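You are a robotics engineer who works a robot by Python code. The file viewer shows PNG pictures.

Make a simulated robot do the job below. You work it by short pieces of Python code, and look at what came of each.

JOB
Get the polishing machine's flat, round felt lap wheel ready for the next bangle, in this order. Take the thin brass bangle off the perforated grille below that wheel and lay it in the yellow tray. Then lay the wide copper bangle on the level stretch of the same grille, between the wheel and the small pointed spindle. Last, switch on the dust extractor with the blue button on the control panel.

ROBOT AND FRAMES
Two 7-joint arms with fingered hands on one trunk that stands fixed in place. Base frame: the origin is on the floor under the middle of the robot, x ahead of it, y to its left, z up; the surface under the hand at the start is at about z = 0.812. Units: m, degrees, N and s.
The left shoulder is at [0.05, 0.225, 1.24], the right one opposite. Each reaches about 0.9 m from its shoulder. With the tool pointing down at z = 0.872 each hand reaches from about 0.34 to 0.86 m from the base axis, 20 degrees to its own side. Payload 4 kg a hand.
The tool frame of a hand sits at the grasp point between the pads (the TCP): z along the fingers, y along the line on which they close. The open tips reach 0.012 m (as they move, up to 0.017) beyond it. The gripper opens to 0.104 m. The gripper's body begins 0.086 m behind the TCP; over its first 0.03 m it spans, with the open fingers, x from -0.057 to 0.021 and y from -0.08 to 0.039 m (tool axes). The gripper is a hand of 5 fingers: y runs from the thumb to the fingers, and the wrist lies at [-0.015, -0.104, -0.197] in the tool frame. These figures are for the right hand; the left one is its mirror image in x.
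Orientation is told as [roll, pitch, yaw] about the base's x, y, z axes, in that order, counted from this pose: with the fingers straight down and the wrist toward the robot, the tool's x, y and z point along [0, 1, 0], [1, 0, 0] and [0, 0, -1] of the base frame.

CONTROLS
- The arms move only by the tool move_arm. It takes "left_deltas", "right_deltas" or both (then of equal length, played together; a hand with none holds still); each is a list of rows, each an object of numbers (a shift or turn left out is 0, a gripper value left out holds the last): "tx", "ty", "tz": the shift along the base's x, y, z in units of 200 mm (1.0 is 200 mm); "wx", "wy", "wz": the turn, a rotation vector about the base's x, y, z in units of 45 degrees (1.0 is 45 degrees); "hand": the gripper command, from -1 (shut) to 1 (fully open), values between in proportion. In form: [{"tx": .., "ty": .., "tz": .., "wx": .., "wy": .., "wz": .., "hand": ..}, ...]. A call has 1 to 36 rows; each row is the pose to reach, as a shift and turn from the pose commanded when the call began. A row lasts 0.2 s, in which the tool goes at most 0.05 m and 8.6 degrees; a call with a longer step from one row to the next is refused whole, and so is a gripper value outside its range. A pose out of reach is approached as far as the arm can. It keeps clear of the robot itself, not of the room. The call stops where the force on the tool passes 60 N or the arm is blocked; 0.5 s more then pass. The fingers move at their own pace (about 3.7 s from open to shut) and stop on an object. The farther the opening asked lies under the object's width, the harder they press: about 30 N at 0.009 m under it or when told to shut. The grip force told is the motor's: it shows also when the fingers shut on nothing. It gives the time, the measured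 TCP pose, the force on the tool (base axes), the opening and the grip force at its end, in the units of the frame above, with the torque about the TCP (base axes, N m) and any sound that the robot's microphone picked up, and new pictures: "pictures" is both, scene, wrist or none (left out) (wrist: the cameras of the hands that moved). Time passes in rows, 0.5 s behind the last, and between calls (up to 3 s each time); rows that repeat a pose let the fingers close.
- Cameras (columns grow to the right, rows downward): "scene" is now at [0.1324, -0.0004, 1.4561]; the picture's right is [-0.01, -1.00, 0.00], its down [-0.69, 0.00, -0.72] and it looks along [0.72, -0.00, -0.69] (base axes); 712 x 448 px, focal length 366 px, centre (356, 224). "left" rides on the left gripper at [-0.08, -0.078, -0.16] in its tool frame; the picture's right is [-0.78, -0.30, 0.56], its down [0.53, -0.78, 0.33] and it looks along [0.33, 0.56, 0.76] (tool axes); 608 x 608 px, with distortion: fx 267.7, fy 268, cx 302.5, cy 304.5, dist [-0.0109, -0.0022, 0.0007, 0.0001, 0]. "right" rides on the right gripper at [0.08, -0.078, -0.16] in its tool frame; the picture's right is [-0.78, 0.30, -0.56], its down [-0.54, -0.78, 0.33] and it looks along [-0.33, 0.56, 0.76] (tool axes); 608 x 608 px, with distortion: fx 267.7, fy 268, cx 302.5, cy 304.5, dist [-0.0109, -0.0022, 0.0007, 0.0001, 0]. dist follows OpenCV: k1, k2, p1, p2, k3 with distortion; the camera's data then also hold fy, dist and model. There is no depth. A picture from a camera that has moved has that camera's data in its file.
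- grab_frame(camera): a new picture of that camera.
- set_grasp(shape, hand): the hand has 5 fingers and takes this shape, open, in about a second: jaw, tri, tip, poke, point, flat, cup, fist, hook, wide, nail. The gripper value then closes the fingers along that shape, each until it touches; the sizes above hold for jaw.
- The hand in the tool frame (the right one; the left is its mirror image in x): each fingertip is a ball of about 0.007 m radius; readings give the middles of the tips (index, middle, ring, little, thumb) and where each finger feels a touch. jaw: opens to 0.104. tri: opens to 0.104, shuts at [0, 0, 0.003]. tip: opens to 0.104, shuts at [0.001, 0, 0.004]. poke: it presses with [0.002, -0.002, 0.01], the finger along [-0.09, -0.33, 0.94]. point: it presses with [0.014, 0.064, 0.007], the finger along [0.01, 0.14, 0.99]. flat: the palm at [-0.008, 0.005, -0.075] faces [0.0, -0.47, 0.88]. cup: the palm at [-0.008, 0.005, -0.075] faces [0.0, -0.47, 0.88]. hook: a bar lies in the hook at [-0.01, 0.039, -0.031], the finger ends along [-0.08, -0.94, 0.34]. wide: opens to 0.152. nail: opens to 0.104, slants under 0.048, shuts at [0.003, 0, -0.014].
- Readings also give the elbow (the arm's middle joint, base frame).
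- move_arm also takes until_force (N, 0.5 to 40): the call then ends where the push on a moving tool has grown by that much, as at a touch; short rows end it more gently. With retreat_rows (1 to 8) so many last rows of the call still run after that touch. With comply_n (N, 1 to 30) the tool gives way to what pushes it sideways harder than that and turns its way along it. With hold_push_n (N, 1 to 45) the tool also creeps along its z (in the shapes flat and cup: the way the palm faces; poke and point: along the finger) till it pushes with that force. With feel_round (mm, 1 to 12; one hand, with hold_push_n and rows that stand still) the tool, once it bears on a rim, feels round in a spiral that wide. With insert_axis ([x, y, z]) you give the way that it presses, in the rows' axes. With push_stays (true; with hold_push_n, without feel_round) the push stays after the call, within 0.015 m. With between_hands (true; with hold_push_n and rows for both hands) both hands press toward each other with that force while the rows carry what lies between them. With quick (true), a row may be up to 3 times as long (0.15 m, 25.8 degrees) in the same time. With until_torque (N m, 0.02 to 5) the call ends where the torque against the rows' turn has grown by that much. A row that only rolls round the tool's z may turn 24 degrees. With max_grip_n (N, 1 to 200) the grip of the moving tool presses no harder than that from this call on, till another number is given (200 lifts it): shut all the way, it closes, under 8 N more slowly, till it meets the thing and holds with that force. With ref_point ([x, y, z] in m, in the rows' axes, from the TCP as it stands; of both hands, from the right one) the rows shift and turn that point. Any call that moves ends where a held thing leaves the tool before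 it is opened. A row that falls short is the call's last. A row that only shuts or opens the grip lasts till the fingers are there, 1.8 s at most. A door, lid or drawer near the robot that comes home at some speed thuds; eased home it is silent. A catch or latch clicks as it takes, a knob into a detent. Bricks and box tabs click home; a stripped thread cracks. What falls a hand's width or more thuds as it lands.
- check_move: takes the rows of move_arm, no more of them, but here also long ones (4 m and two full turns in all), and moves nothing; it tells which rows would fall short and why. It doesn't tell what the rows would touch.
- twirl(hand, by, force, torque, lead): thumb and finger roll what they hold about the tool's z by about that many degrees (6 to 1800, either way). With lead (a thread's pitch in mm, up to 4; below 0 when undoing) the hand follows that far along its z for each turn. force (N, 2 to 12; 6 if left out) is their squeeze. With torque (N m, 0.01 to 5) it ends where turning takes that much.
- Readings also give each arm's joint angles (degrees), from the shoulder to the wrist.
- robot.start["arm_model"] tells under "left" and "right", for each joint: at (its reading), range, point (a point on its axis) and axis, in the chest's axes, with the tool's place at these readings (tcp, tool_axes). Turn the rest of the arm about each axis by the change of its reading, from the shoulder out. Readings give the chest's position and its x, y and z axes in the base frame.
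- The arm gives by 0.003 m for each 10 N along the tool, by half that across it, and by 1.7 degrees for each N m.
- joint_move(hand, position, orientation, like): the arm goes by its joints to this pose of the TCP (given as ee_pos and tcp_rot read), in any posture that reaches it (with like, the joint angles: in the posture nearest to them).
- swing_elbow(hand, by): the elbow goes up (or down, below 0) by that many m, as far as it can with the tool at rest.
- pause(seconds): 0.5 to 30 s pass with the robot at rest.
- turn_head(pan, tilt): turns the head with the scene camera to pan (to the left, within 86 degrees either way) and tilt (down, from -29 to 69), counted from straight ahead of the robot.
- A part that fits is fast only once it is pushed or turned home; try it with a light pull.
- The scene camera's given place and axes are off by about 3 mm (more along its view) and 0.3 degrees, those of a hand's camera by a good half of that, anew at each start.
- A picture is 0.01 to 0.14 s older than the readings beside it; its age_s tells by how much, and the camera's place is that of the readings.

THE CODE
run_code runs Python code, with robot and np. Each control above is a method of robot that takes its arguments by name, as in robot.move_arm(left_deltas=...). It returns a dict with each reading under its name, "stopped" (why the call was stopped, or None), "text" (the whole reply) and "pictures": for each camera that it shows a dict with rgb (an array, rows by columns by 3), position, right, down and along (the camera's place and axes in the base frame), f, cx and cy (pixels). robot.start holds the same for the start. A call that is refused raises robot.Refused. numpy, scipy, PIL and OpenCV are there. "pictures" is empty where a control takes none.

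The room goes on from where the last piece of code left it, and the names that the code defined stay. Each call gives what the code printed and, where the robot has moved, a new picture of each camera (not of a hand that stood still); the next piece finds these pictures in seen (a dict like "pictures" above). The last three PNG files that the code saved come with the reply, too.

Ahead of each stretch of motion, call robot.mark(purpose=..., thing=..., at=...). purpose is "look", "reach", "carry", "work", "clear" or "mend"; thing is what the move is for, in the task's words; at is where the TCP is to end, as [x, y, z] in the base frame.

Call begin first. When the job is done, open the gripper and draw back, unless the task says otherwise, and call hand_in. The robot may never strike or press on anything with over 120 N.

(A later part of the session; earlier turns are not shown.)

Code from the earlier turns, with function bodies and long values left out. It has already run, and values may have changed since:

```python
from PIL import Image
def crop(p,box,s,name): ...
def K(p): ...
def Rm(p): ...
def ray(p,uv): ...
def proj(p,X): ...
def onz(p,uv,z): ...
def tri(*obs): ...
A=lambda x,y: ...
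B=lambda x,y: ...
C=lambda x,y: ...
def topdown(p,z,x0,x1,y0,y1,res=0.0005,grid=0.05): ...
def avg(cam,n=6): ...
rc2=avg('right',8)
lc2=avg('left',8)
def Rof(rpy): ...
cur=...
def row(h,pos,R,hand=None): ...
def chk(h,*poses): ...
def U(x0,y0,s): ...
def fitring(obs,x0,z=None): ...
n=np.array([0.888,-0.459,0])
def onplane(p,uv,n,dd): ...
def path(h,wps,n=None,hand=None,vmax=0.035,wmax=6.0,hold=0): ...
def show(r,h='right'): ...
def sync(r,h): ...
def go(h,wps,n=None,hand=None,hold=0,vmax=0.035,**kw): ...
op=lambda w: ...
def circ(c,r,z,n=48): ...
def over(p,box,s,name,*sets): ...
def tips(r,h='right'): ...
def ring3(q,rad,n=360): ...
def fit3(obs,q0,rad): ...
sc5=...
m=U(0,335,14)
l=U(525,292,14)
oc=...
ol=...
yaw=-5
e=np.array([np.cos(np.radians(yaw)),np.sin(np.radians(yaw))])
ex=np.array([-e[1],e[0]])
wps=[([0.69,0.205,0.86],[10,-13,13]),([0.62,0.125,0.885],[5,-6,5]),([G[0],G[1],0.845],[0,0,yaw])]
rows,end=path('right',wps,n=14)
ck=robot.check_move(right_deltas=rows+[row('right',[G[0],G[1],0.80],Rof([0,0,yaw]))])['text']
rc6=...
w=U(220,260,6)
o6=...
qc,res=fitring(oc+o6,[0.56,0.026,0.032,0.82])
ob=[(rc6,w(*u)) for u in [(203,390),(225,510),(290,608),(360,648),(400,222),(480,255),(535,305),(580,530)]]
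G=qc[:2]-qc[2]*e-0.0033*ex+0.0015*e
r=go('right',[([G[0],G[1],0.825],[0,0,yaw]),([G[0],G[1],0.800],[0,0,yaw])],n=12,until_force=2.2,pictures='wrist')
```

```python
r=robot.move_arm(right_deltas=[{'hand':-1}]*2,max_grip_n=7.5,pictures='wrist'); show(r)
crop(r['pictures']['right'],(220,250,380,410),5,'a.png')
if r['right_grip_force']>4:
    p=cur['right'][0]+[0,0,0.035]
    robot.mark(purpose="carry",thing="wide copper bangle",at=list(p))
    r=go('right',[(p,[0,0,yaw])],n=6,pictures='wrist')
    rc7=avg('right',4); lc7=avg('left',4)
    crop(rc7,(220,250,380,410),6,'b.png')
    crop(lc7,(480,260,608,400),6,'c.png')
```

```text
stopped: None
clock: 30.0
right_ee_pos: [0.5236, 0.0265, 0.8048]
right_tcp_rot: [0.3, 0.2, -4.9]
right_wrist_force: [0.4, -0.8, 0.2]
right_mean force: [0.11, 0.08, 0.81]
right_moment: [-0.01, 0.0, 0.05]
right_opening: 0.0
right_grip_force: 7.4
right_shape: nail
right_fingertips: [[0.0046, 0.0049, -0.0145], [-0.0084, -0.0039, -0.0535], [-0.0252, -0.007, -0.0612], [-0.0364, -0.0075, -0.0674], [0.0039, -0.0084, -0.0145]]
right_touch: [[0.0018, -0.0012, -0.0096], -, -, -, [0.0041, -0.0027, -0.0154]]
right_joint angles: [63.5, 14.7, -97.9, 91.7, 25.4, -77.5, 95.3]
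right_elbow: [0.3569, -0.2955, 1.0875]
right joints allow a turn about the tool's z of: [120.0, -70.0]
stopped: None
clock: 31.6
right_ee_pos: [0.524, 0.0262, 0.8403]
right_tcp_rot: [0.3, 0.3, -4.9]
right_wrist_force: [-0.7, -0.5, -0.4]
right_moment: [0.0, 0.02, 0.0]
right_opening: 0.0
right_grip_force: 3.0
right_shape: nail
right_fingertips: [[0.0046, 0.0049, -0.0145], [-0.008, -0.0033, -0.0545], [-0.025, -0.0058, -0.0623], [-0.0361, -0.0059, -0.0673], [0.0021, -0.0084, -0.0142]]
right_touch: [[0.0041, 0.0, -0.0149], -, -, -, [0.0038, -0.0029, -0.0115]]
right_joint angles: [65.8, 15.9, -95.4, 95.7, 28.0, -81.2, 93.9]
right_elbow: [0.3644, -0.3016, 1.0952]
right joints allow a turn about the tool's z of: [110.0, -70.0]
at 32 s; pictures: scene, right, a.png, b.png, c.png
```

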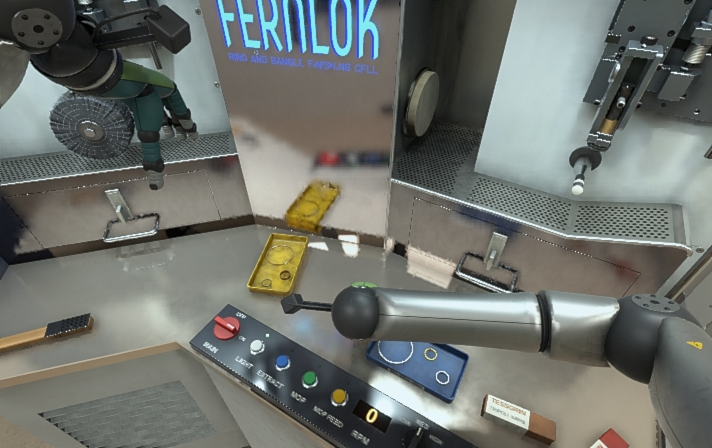

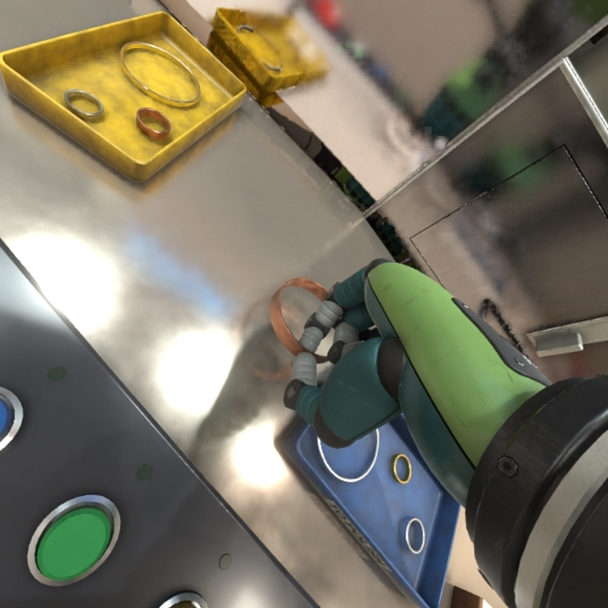

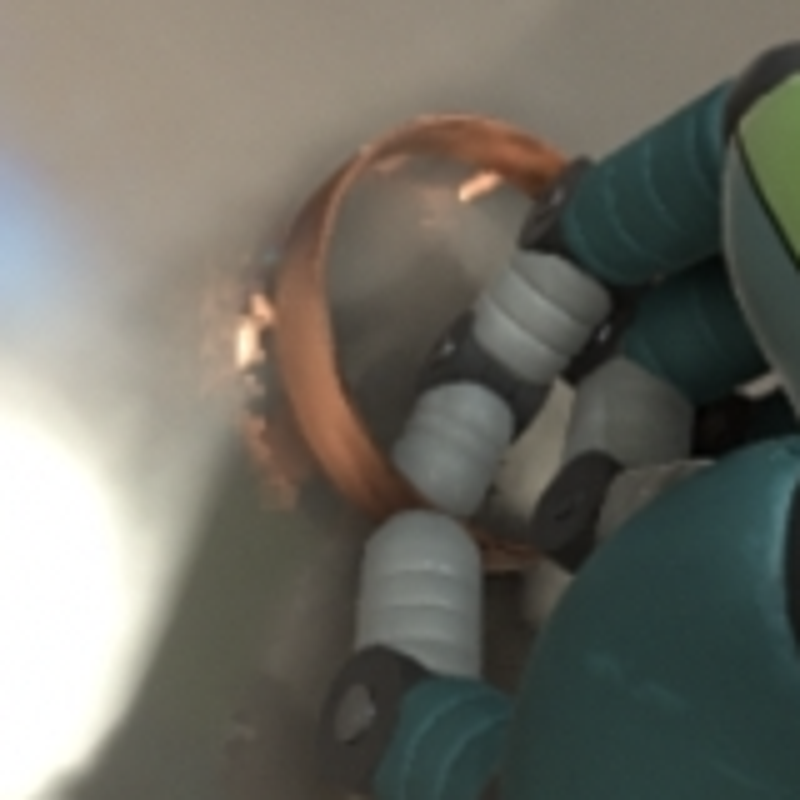

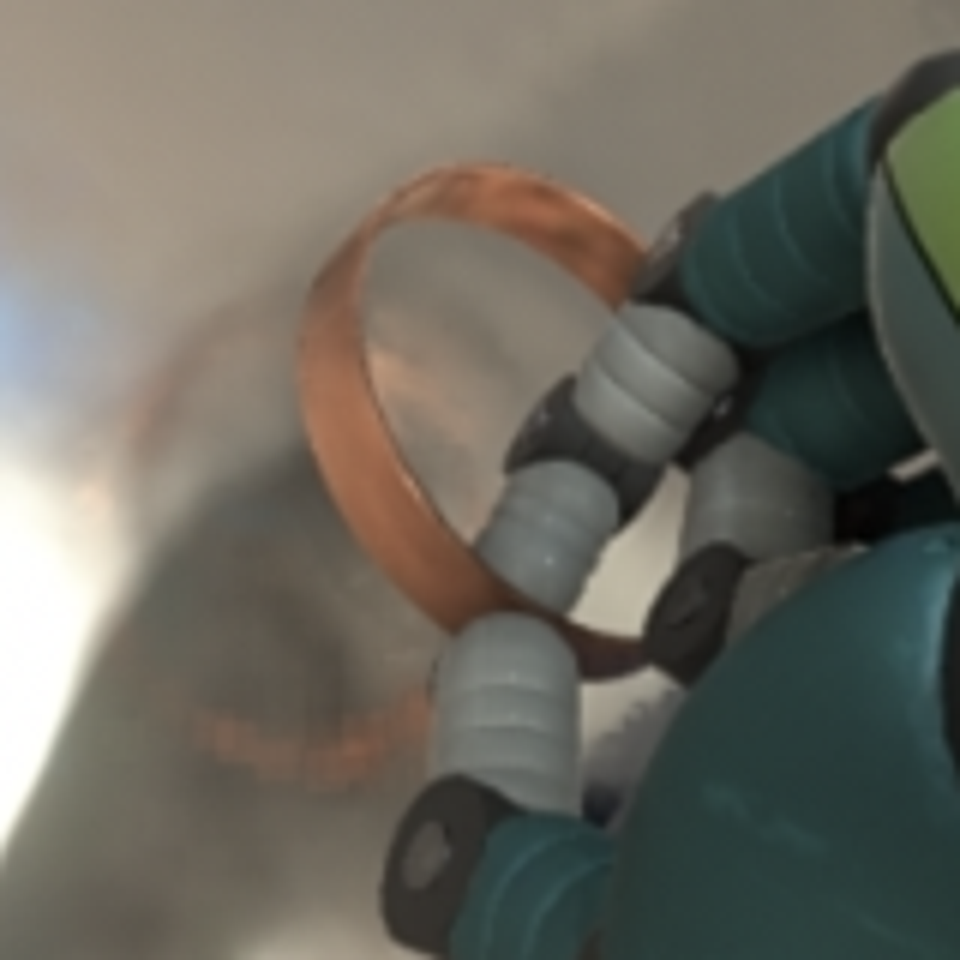

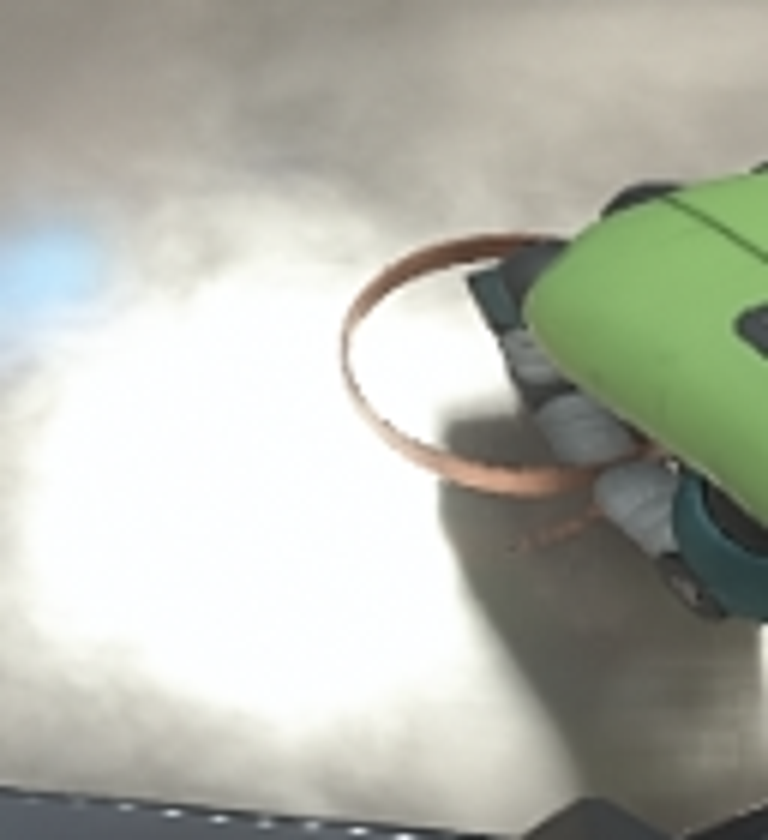

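```python
w=U(220,250,6)
o7=[(rc7,w(*u)) for u in [(630,637),(570,620),(475,552),(415,485),(372,385),(360,290),(378,225),(430,175),(480,163),(540,178),(600,215),(640,248)]]
q7,res=fit3(o7,[0.556,0.026,0.85,0,0.2],0.0323); print(q7,np.degrees(q7[3:]),res)
r=robot.move_arm(right_deltas=[{'hand':-1}]*2,max_grip_n=12,pictures='wrist'); show(r)
rc8=avg('right',4)
over(rc8,(220,250,380,410),6,'a.png',ring3(q7,0.0323,40))
```

```text
[0.5548 0.0273 0.8495 0.06   0.1894] [ 3.4402 10.8494] [ 0.18 -0.15 -0.39  0.43  0.04  0.01 -0.19 -0.18  0.31  0.14 -0.3   0.08]
stopped: None
clock: 32.5
right_ee_pos: [0.524, 0.0264, 0.8403]
right_tcp_rot: [0.3, 0.2, -4.9]
right_wrist_force: [-0.6, 0.2, 0.4]
right_mean force: [-0.11, -0.1, -0.52]
right_moment: [0.0, 0.01, -0.02]
right_opening: 0.0
right_grip_force: 5.2
right_shape: nail
right_fingertips: [[0.0051, 0.0033, -0.0141], [-0.0079, -0.0022, -0.0576], [-0.0252, -0.0045, -0.0639], [-0.0367, -0.0059, -0.0701], [0.0021, -0.0084, -0.0142]]
right_touch: [[0.0044, -0.0005, -0.0134], -, -, -, [0.0044, -0.0035, -0.0105]]
right_joint angles: [65.8, 15.8, -95.4, 95.7, 28.0, -81.2, 93.9]
right_elbow: [0.3592, -0.3013, 1.098]
right joints allow a turn about the tool's z of: [110.0, -70.0]
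at 32 s; pictures: scene, a.png
```

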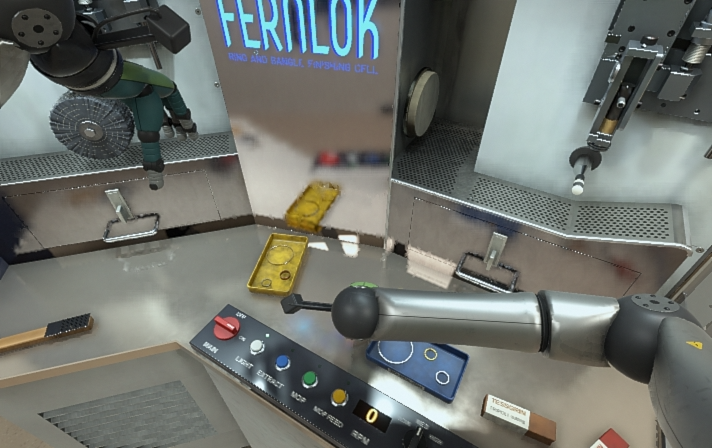

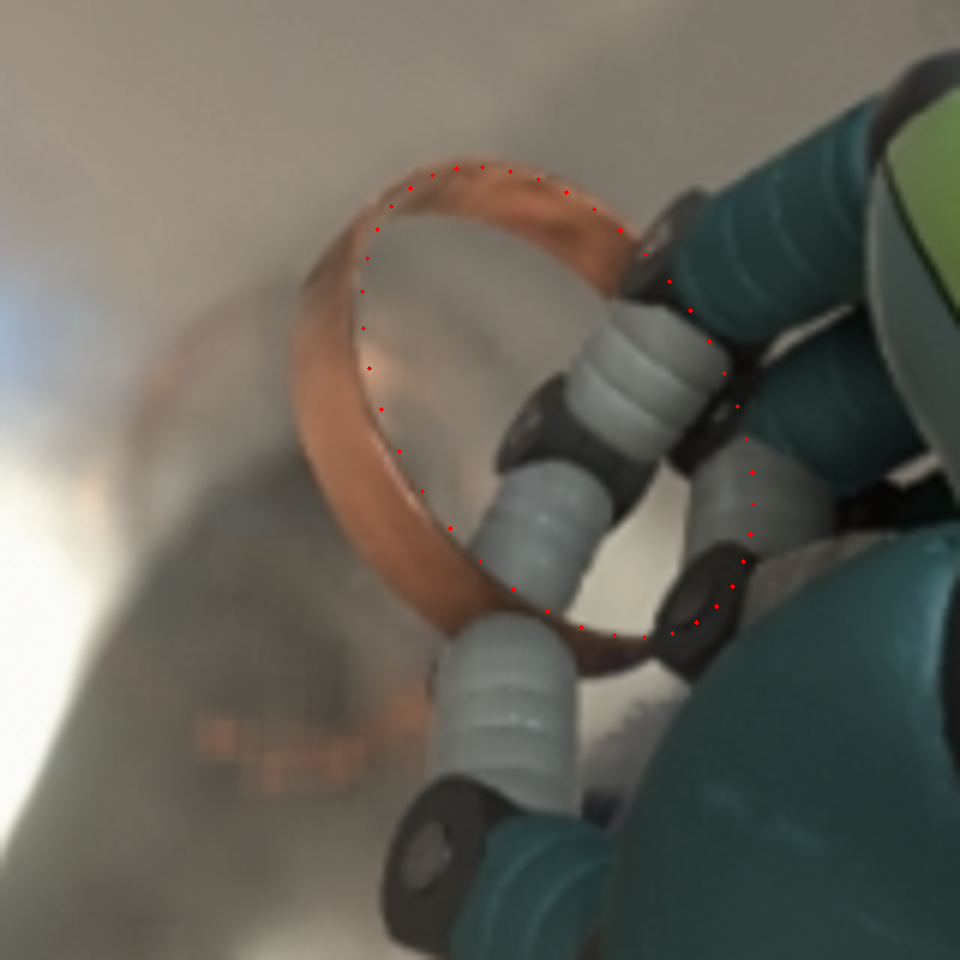

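```python
rp=[0,-3,-15]
wps=[([0.555,-0.045,0.98],[0,-1,-8]),([0.625,-0.145,1.065],[0,-3,-13]),([0.690,-0.211,1.052],rp)]
rows,end=path('right',wps,n=20)
ck=robot.check_move(right_deltas=rows+[row('right',[0.69,-0.211,1.015],Rof(rp))])['text']; print(ck)
if ck.startswith('every'):
    robot.mark(purpose="carry",thing="wide copper bangle",at=[0.690,-0.211,1.018])
    r=go('right',wps,n=20)
    rc9=avg('right',4); sc9=avg('scene',4)
    crop(rc9,(220,250,380,410),6,'a.png')
    Image.fromarray(np.hstack([topdown(p,1.024,0.55,0.95,-0.45,0.0,0.0006) for p in (rc9,rc2)])).save('b.png')
```

```text
every row is in reach
right fingertips at the last pose, as now bent (base frame): [[0.695, -0.207, 1.03], [0.683, -0.218, 1.072], [0.676, -0.233, 1.079], [0.672, -0.245, 1.085], [0.681, -0.207, 1.03]]
stopped: None
clock: 36.8
right_ee_pos: [0.6909, -0.2104, 1.0516]
right_tcp_rot: [0.2, -3.0, -14.6]
right_wrist_force: [0.1, -0.1, 1.0]
right_moment: [-0.03, -0.01, -0.02]
right_opening: 0.0
right_grip_force: 7.4
right_shape: nail
right_fingertips: [[0.0036, 0.0042, -0.0135], [-0.0076, -0.002, -0.0582], [-0.0255, -0.0043, -0.0658], [-0.037, -0.0061, -0.0712], [0.0031, -0.0095, -0.015]]
right_touch: [[0.0029, -0.001, -0.012], -, -, -, [0.0029, -0.0032, -0.0107]]
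right_joint angles: [83.9, 37.8, -80.1, 85.4, 49.4, -76.6, 64.0]
right_elbow: [0.3369, -0.4238, 1.217]
right joints allow a turn about the tool's z of: [100.0, -120.0]
the right forearm leant on something, up to 14 N
at 37 s; pictures: scene, right, a.png, b.png
```

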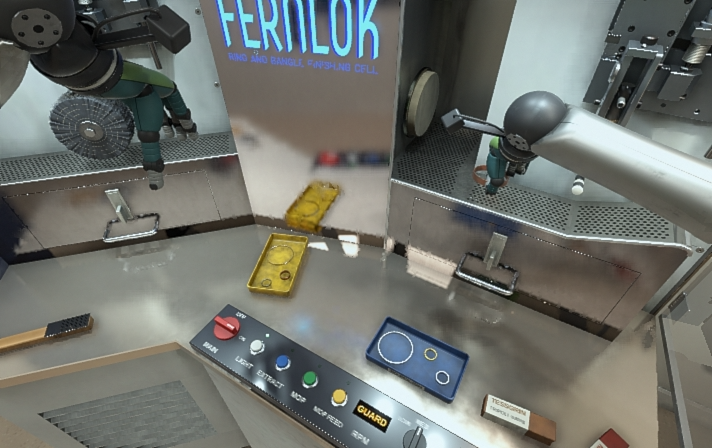

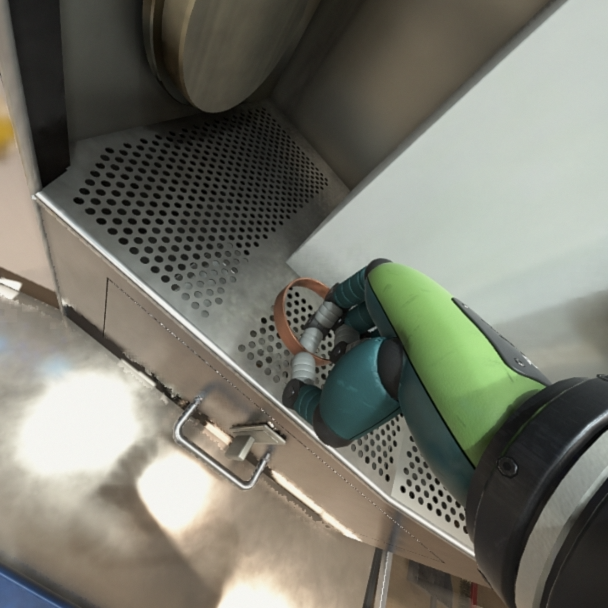

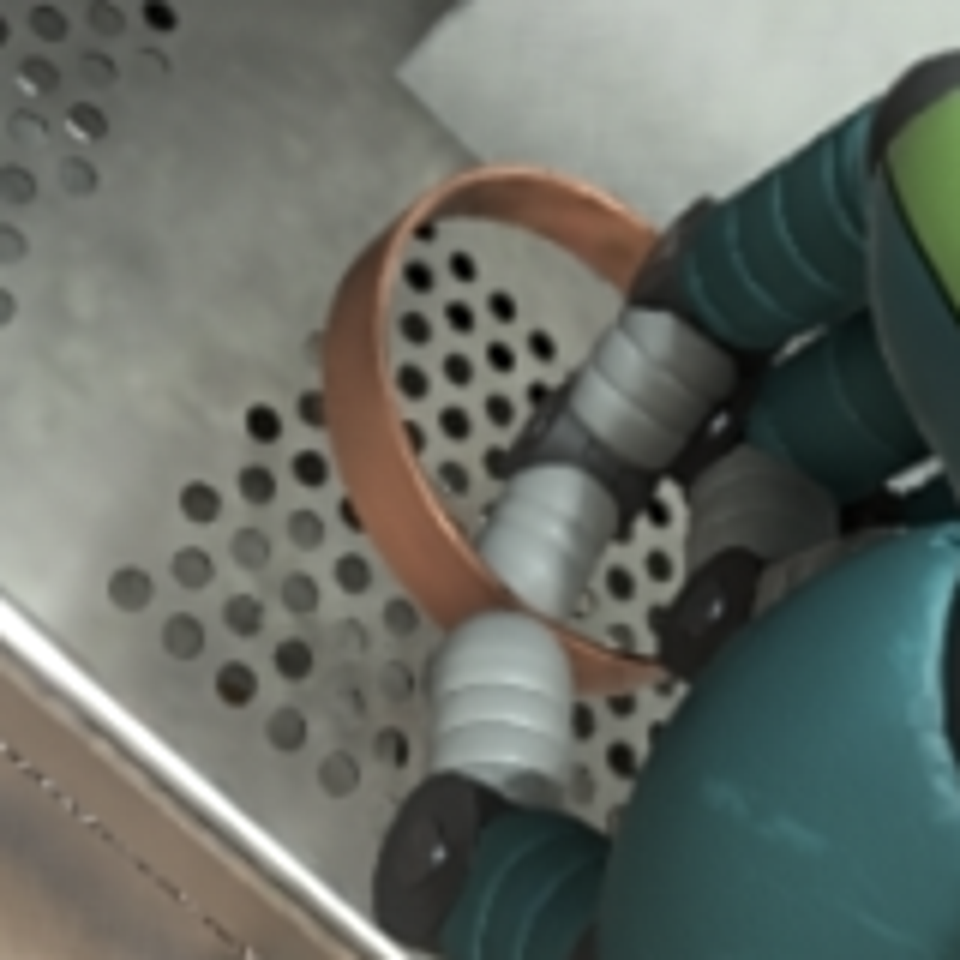

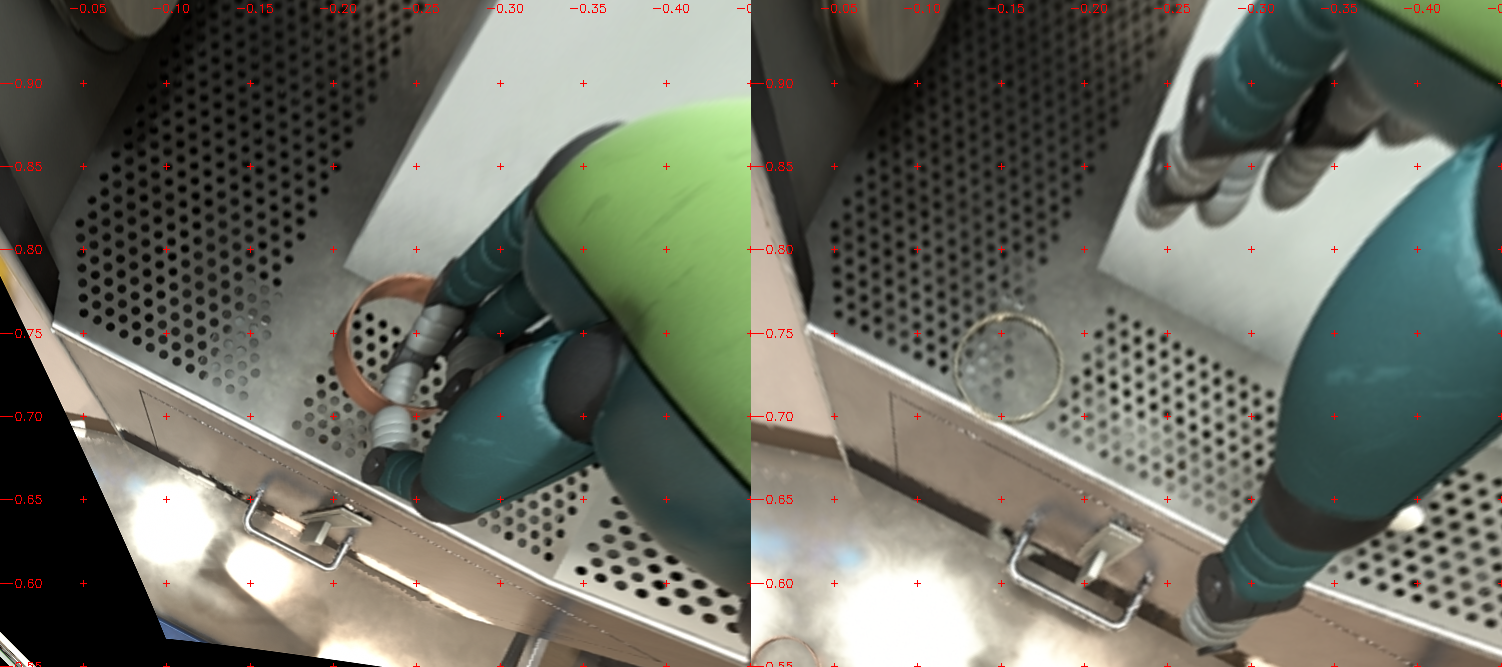

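```python
Image.fromarray(np.hstack([np.array(Image.fromarray(p['rgb']).crop((560,200,712,448)).resize((608,992),Image.BICUBIC)) for p in (sc5,sc9)])).save('a.png')
robot.mark(purpose="look",thing="side guard that the forearm touched",at=r['right_ee_pos'])
r=robot.turn_head(pan=-52,tilt=32); show(r)
sc10=avg('scene',8)
crop(sc10,(0,0,712,448),2,'b.png')
```

```text
stopped: None
clock: 38.5
right_ee_pos: [0.6907, -0.2101, 1.0518]
right_tcp_rot: [0.2, -3.0, -14.6]
right_wrist_force: [-0.9, -0.5, 0.2]
right_moment: [0.03, -0.02, 0.01]
right_opening: 0.0
right_grip_force: 7.1
right_shape: nail
right_fingertips: [[0.0036, 0.0042, -0.0135], [-0.0076, -0.002, -0.0582], [-0.0255, -0.0043, -0.0658], [-0.037, -0.0061, -0.0712], [0.0031, -0.0095, -0.015]]
right_touch: [[0.0031, -0.0006, -0.0122], -, -, -, [0.0028, -0.003, -0.0116]]
right_joint angles: [83.9, 37.8, -80.2, 85.5, 49.3, -76.7, 64.2]
right_elbow: [0.3369, -0.4238, 1.217]
at 38 s; pictures: scene, a.png, b.png
```

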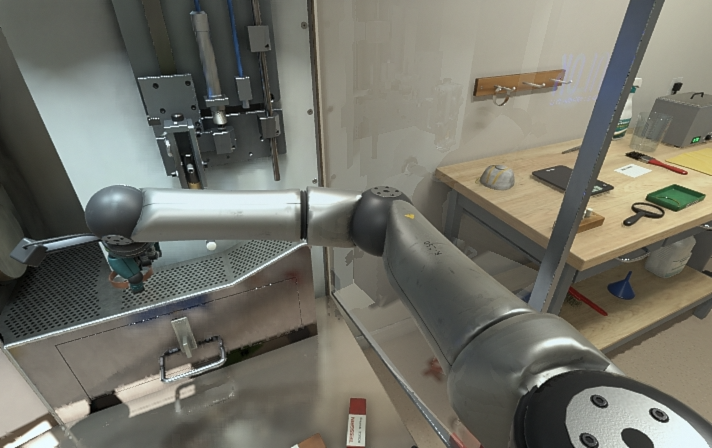

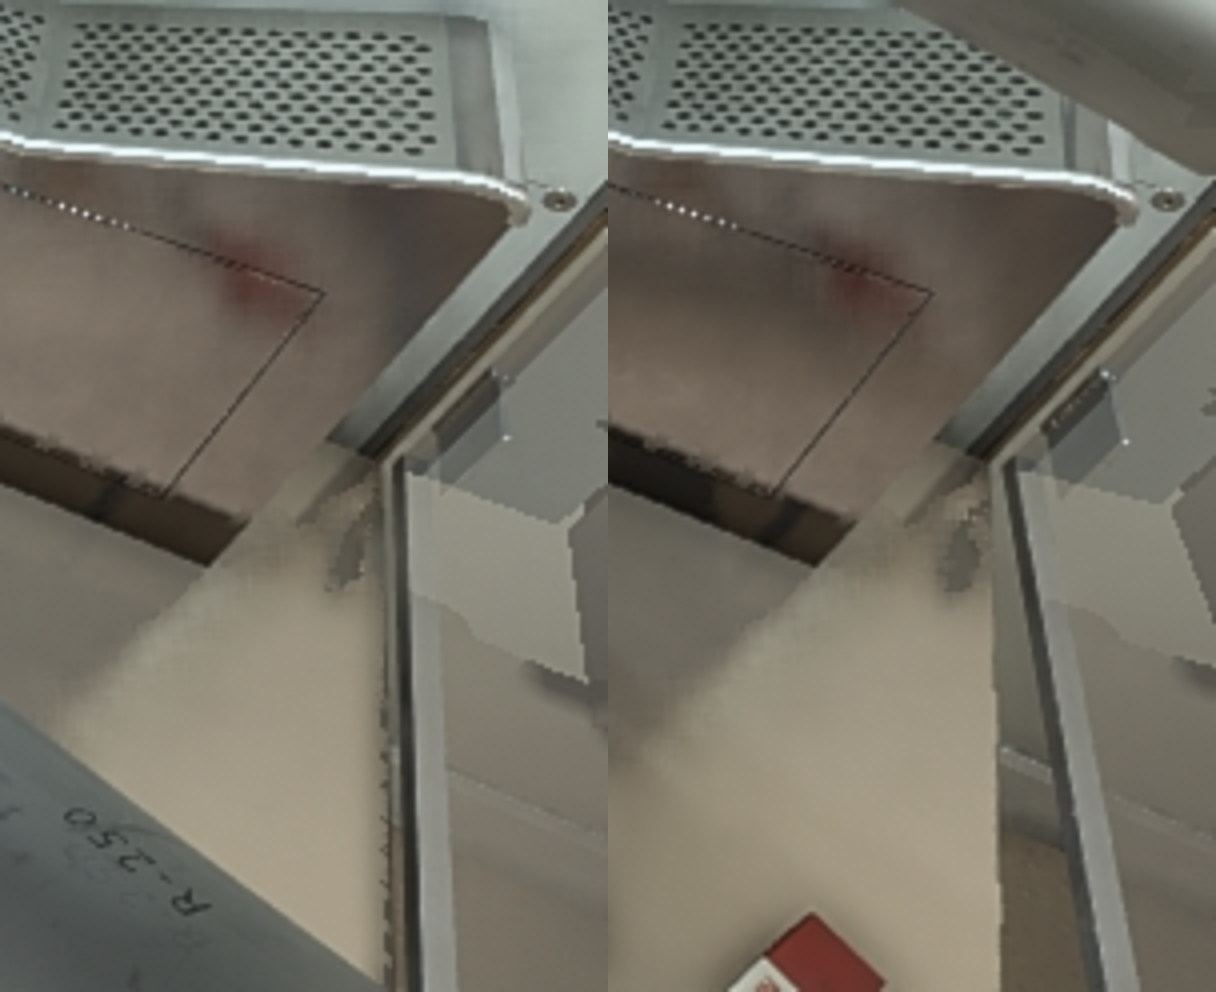

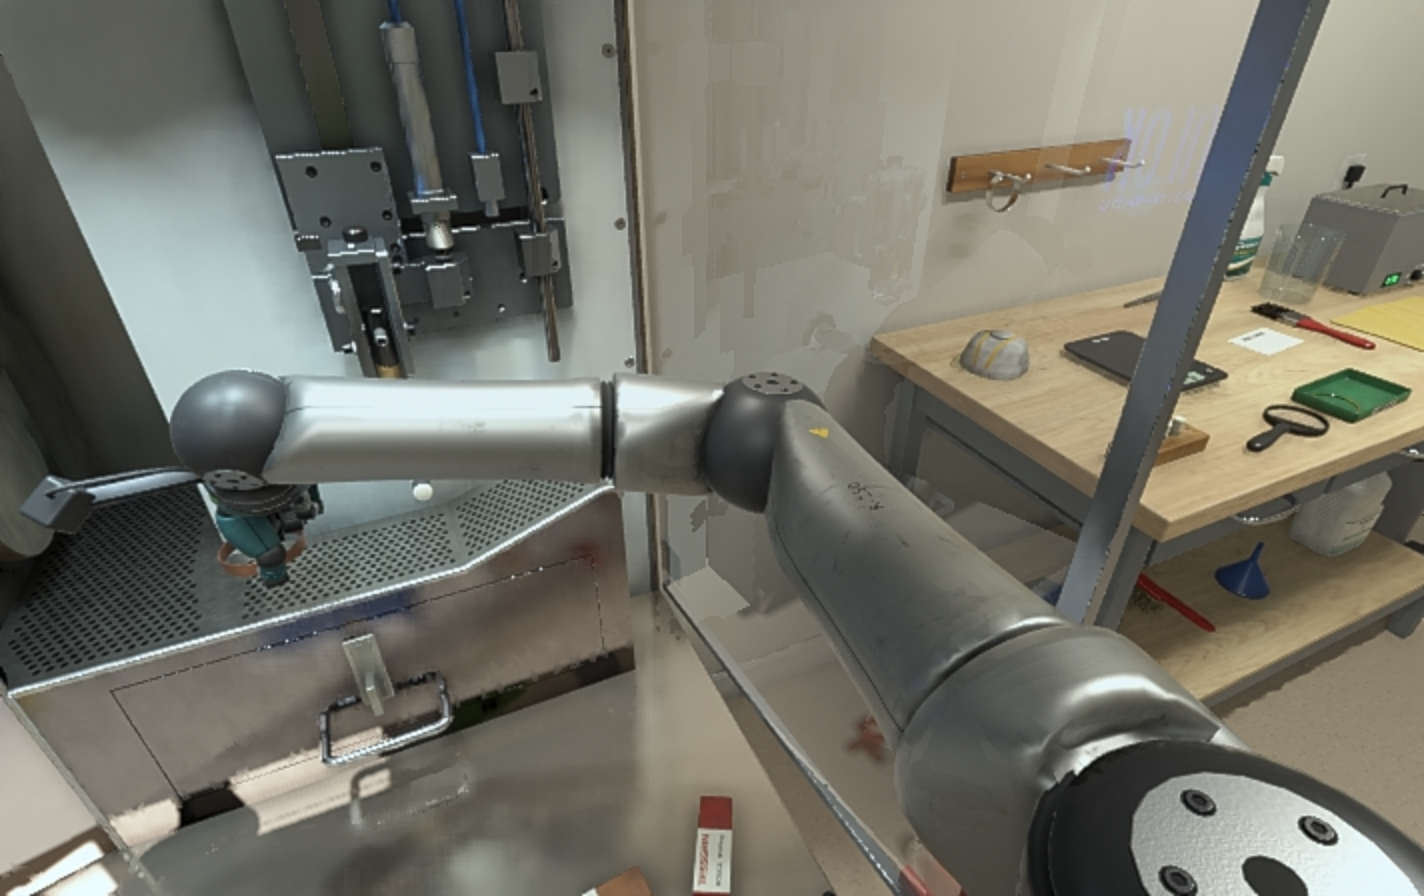

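```python
v=U(560,200,4); z2=U(0,0,2)
for z in (0.812,0.82):
    print('table edge',[onz(sc9,v(*u),z) for u in [(990-608,470),(1002-608,985)]],[onz(sc10,z2(*u),z) for u in [(658,592),(822,890)]])
    print('closed',[onz(sc5,v(*u),z) for u in [(405,462),(420,985)]])
    print('open',[onz(sc9,v(*u),z) for u in [(1013-608,462),(1103-608,985)]],[onz(sc10,z2(*u),z) for u in [(665,588),(883,893)]])
crop(sc10,(320,260,560,448),5,'a.png')
crop(sc10,(500,130,660,340),5,'b.png')
crop(rc9,(340,500,520,608),6,'c.png')
```

```text
table edge [array([ 0.5977, -0.5866,  0.812 ]), array([ 0.354 , -0.4607,  0.812 ])] [array([ 0.5967, -0.5867,  0.812 ]), array([ 0.2372, -0.395 ,  0.812 ])]
closed [array([ 0.6032, -0.6011,  0.812 ]), array([ 0.3544, -0.4709,  0.812 ])]
open [array([ 0.6033, -0.6011,  0.812 ]), array([ 0.3561, -0.5004,  0.812 ])] [array([ 0.5945, -0.598 ,  0.812 ]), array([ 0.1942, -0.4253,  0.812 ])]
table edge [array([ 0.5919, -0.5793,  0.82  ]), array([ 0.3512, -0.4549,  0.82  ])] [array([ 0.5908, -0.5805,  0.82  ]), array([ 0.2356, -0.3911,  0.82  ])]
closed [array([ 0.5974, -0.5936,  0.82  ]), array([ 0.3517, -0.465 ,  0.82  ])]
open [array([ 0.5975, -0.5936,  0.82  ]), array([ 0.3533, -0.4942,  0.82  ])] [array([ 0.5886, -0.5916,  0.82  ]), array([ 0.1931, -0.421 ,  0.82  ])]
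at 38 s; pictures: a.png, b.png, c.png
```

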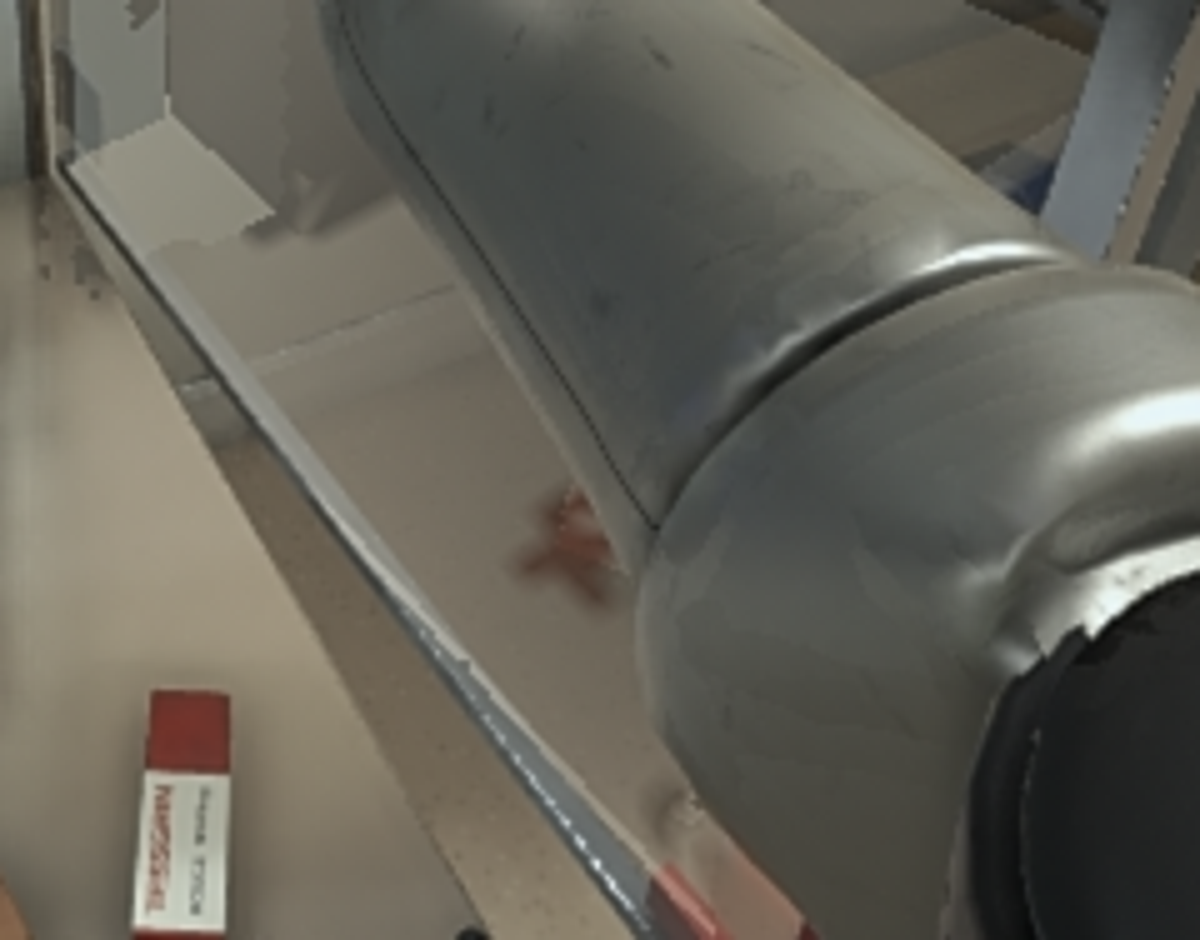

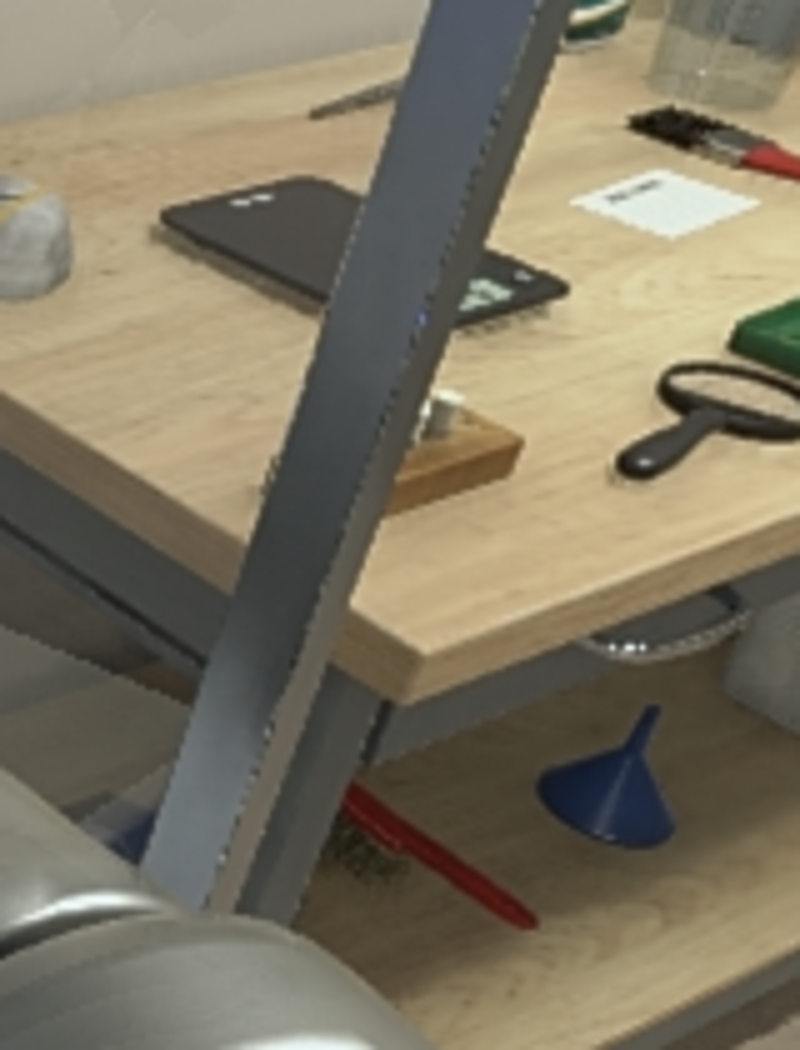

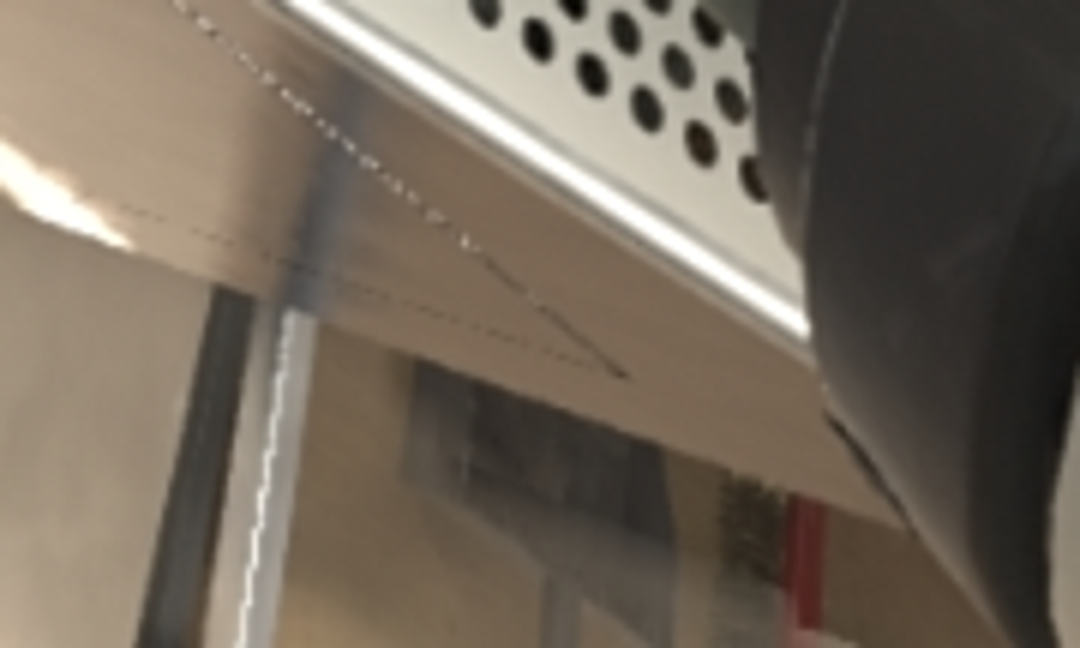

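```python
robot.mark(purpose="mend",thing="side guard that the forearm touched",at=r['right_ee_pos'])
r=robot.swing_elbow(hand='right',by=-0.13); show(r)
sc11=avg('scene',8)
crop(sc11,(0,0,712,448),2,'b.png')
crop(robot.grab_frame(camera='left')['pictures']['left'],(380,360,608,520),4,'a.png')
```

```text
stopped: None
clock: 40.0
right_ee_pos: [0.6906, -0.2103, 1.0519]
right_tcp_rot: [0.3, -3.0, -14.6]
right_wrist_force: [0.2, -0.4, -0.3]
right_moment: [0.02, 0.05, -0.01]
right_opening: 0.0
right_grip_force: 9.8
right_shape: nail
right_fingertips: [[0.0036, 0.0042, -0.0135], [-0.0076, -0.002, -0.0582], [-0.0255, -0.0043, -0.0658], [-0.037, -0.0061, -0.0712], [0.0028, -0.0085, -0.0153]]
right_touch: [[0.0033, -0.0015, -0.0121], -, -, -, [0.0033, -0.0034, -0.0103]]
right_joint angles: [58.6, 24.4, -37.0, 85.5, 23.0, -92.7, 42.4]
right_elbow: [0.3366, -0.3581, 1.0847]
at 40 s; pictures: scene, b.png, a.png
```

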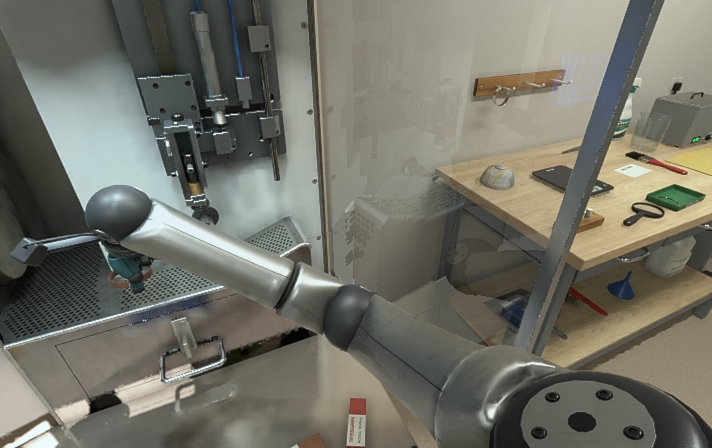

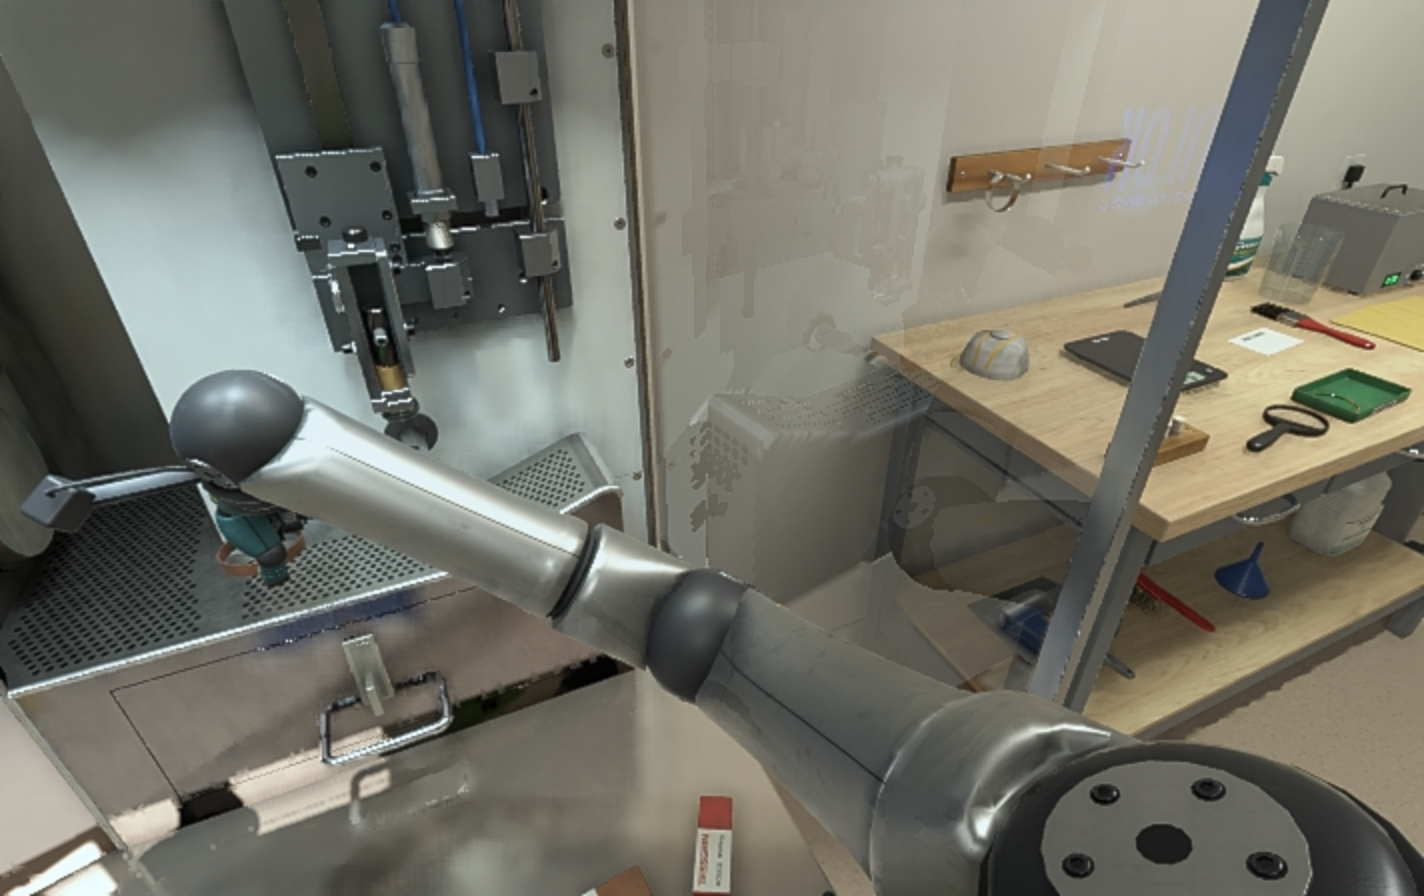

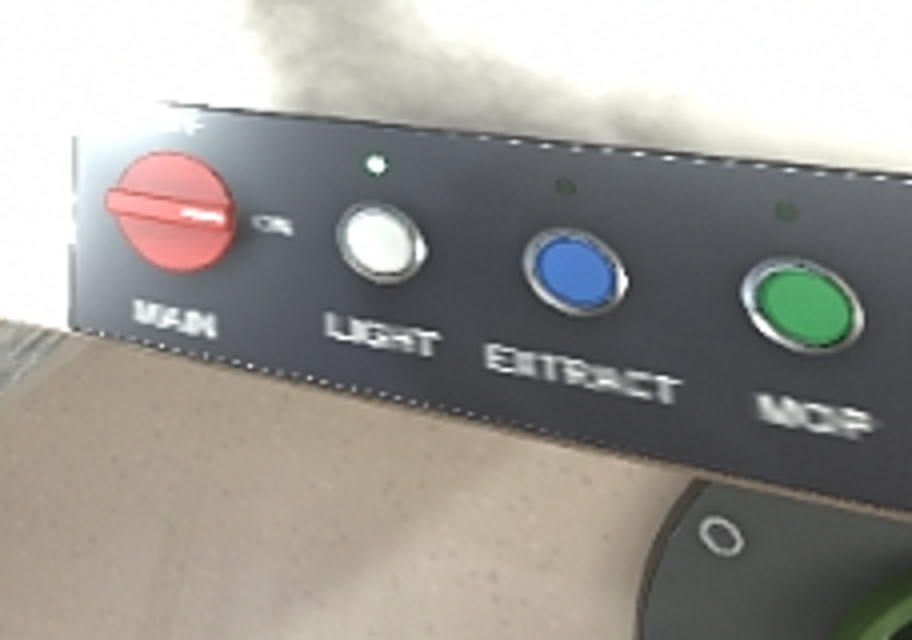

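```python
o9=[(rc9,w(*u)) for u in [(650,658),(570,632),(480,560),(425,480),(385,370),(385,275),(405,220),(455,175),(505,165),(565,177),(620,205),(655,232)]]
q9,res=fit3(o9,[0.72,-0.215,1.06,0,0.2],0.0323); tt=np.array([0.459,0.888,0]); print(q9,np.degrees(q9[3:]),res,q9[:3]@n,q9[:3]@tt)
robot.mark(purpose="carry",thing="wide copper bangle",at=[0.690,-0.209,1.018])
r=go('right',[([0.690,-0.209,1.030],[0,-4,-15]),([0.690,-0.209,1.0155],[0,-4,-15])],n=11,until_force=2.0,pictures='wrist')
crop(r['pictures']['right'],(200,230,400,430),5,'a.png')
```

```text
[ 0.7174 -0.2155  1.0692  0.0587  0.0926] [3.3645 5.3053] [ 0.02 -0.07  0.06 -0.02  0.06 -0.1  -0.    0.07  0.04 -0.08 -0.01  0.03] 0.7359407275464858 0.1379235941795383
stopped: None
clock: 42.4
right_ee_pos: [0.6902, -0.2084, 1.0167]
right_tcp_rot: [0.0, -4.2, -14.7]
right_wrist_force: [-0.1, 0.7, 0.1]
right_moment: [0.0, 0.0, -0.03]
right_opening: 0.0
right_grip_force: 5.6
right_shape: nail
right_fingertips: [[0.0036, 0.0042, -0.0135], [-0.0076, -0.002, -0.0582], [-0.0255, -0.0043, -0.0658], [-0.0369, -0.0059, -0.0697], [0.0034, -0.01, -0.0154]]
right_touch: [[0.0016, -0.0005, -0.0111], -, -, -, [0.0042, -0.003, -0.0145]]
right_joint angles: [54.7, 24.7, -38.2, 86.1, 20.4, -88.8, 44.0]
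right_elbow: [0.3223, -0.3597, 1.0657]
right joints allow a turn about the tool's z of: [60.0, -120.0]
at 42 s; pictures: scene, right, a.png
```

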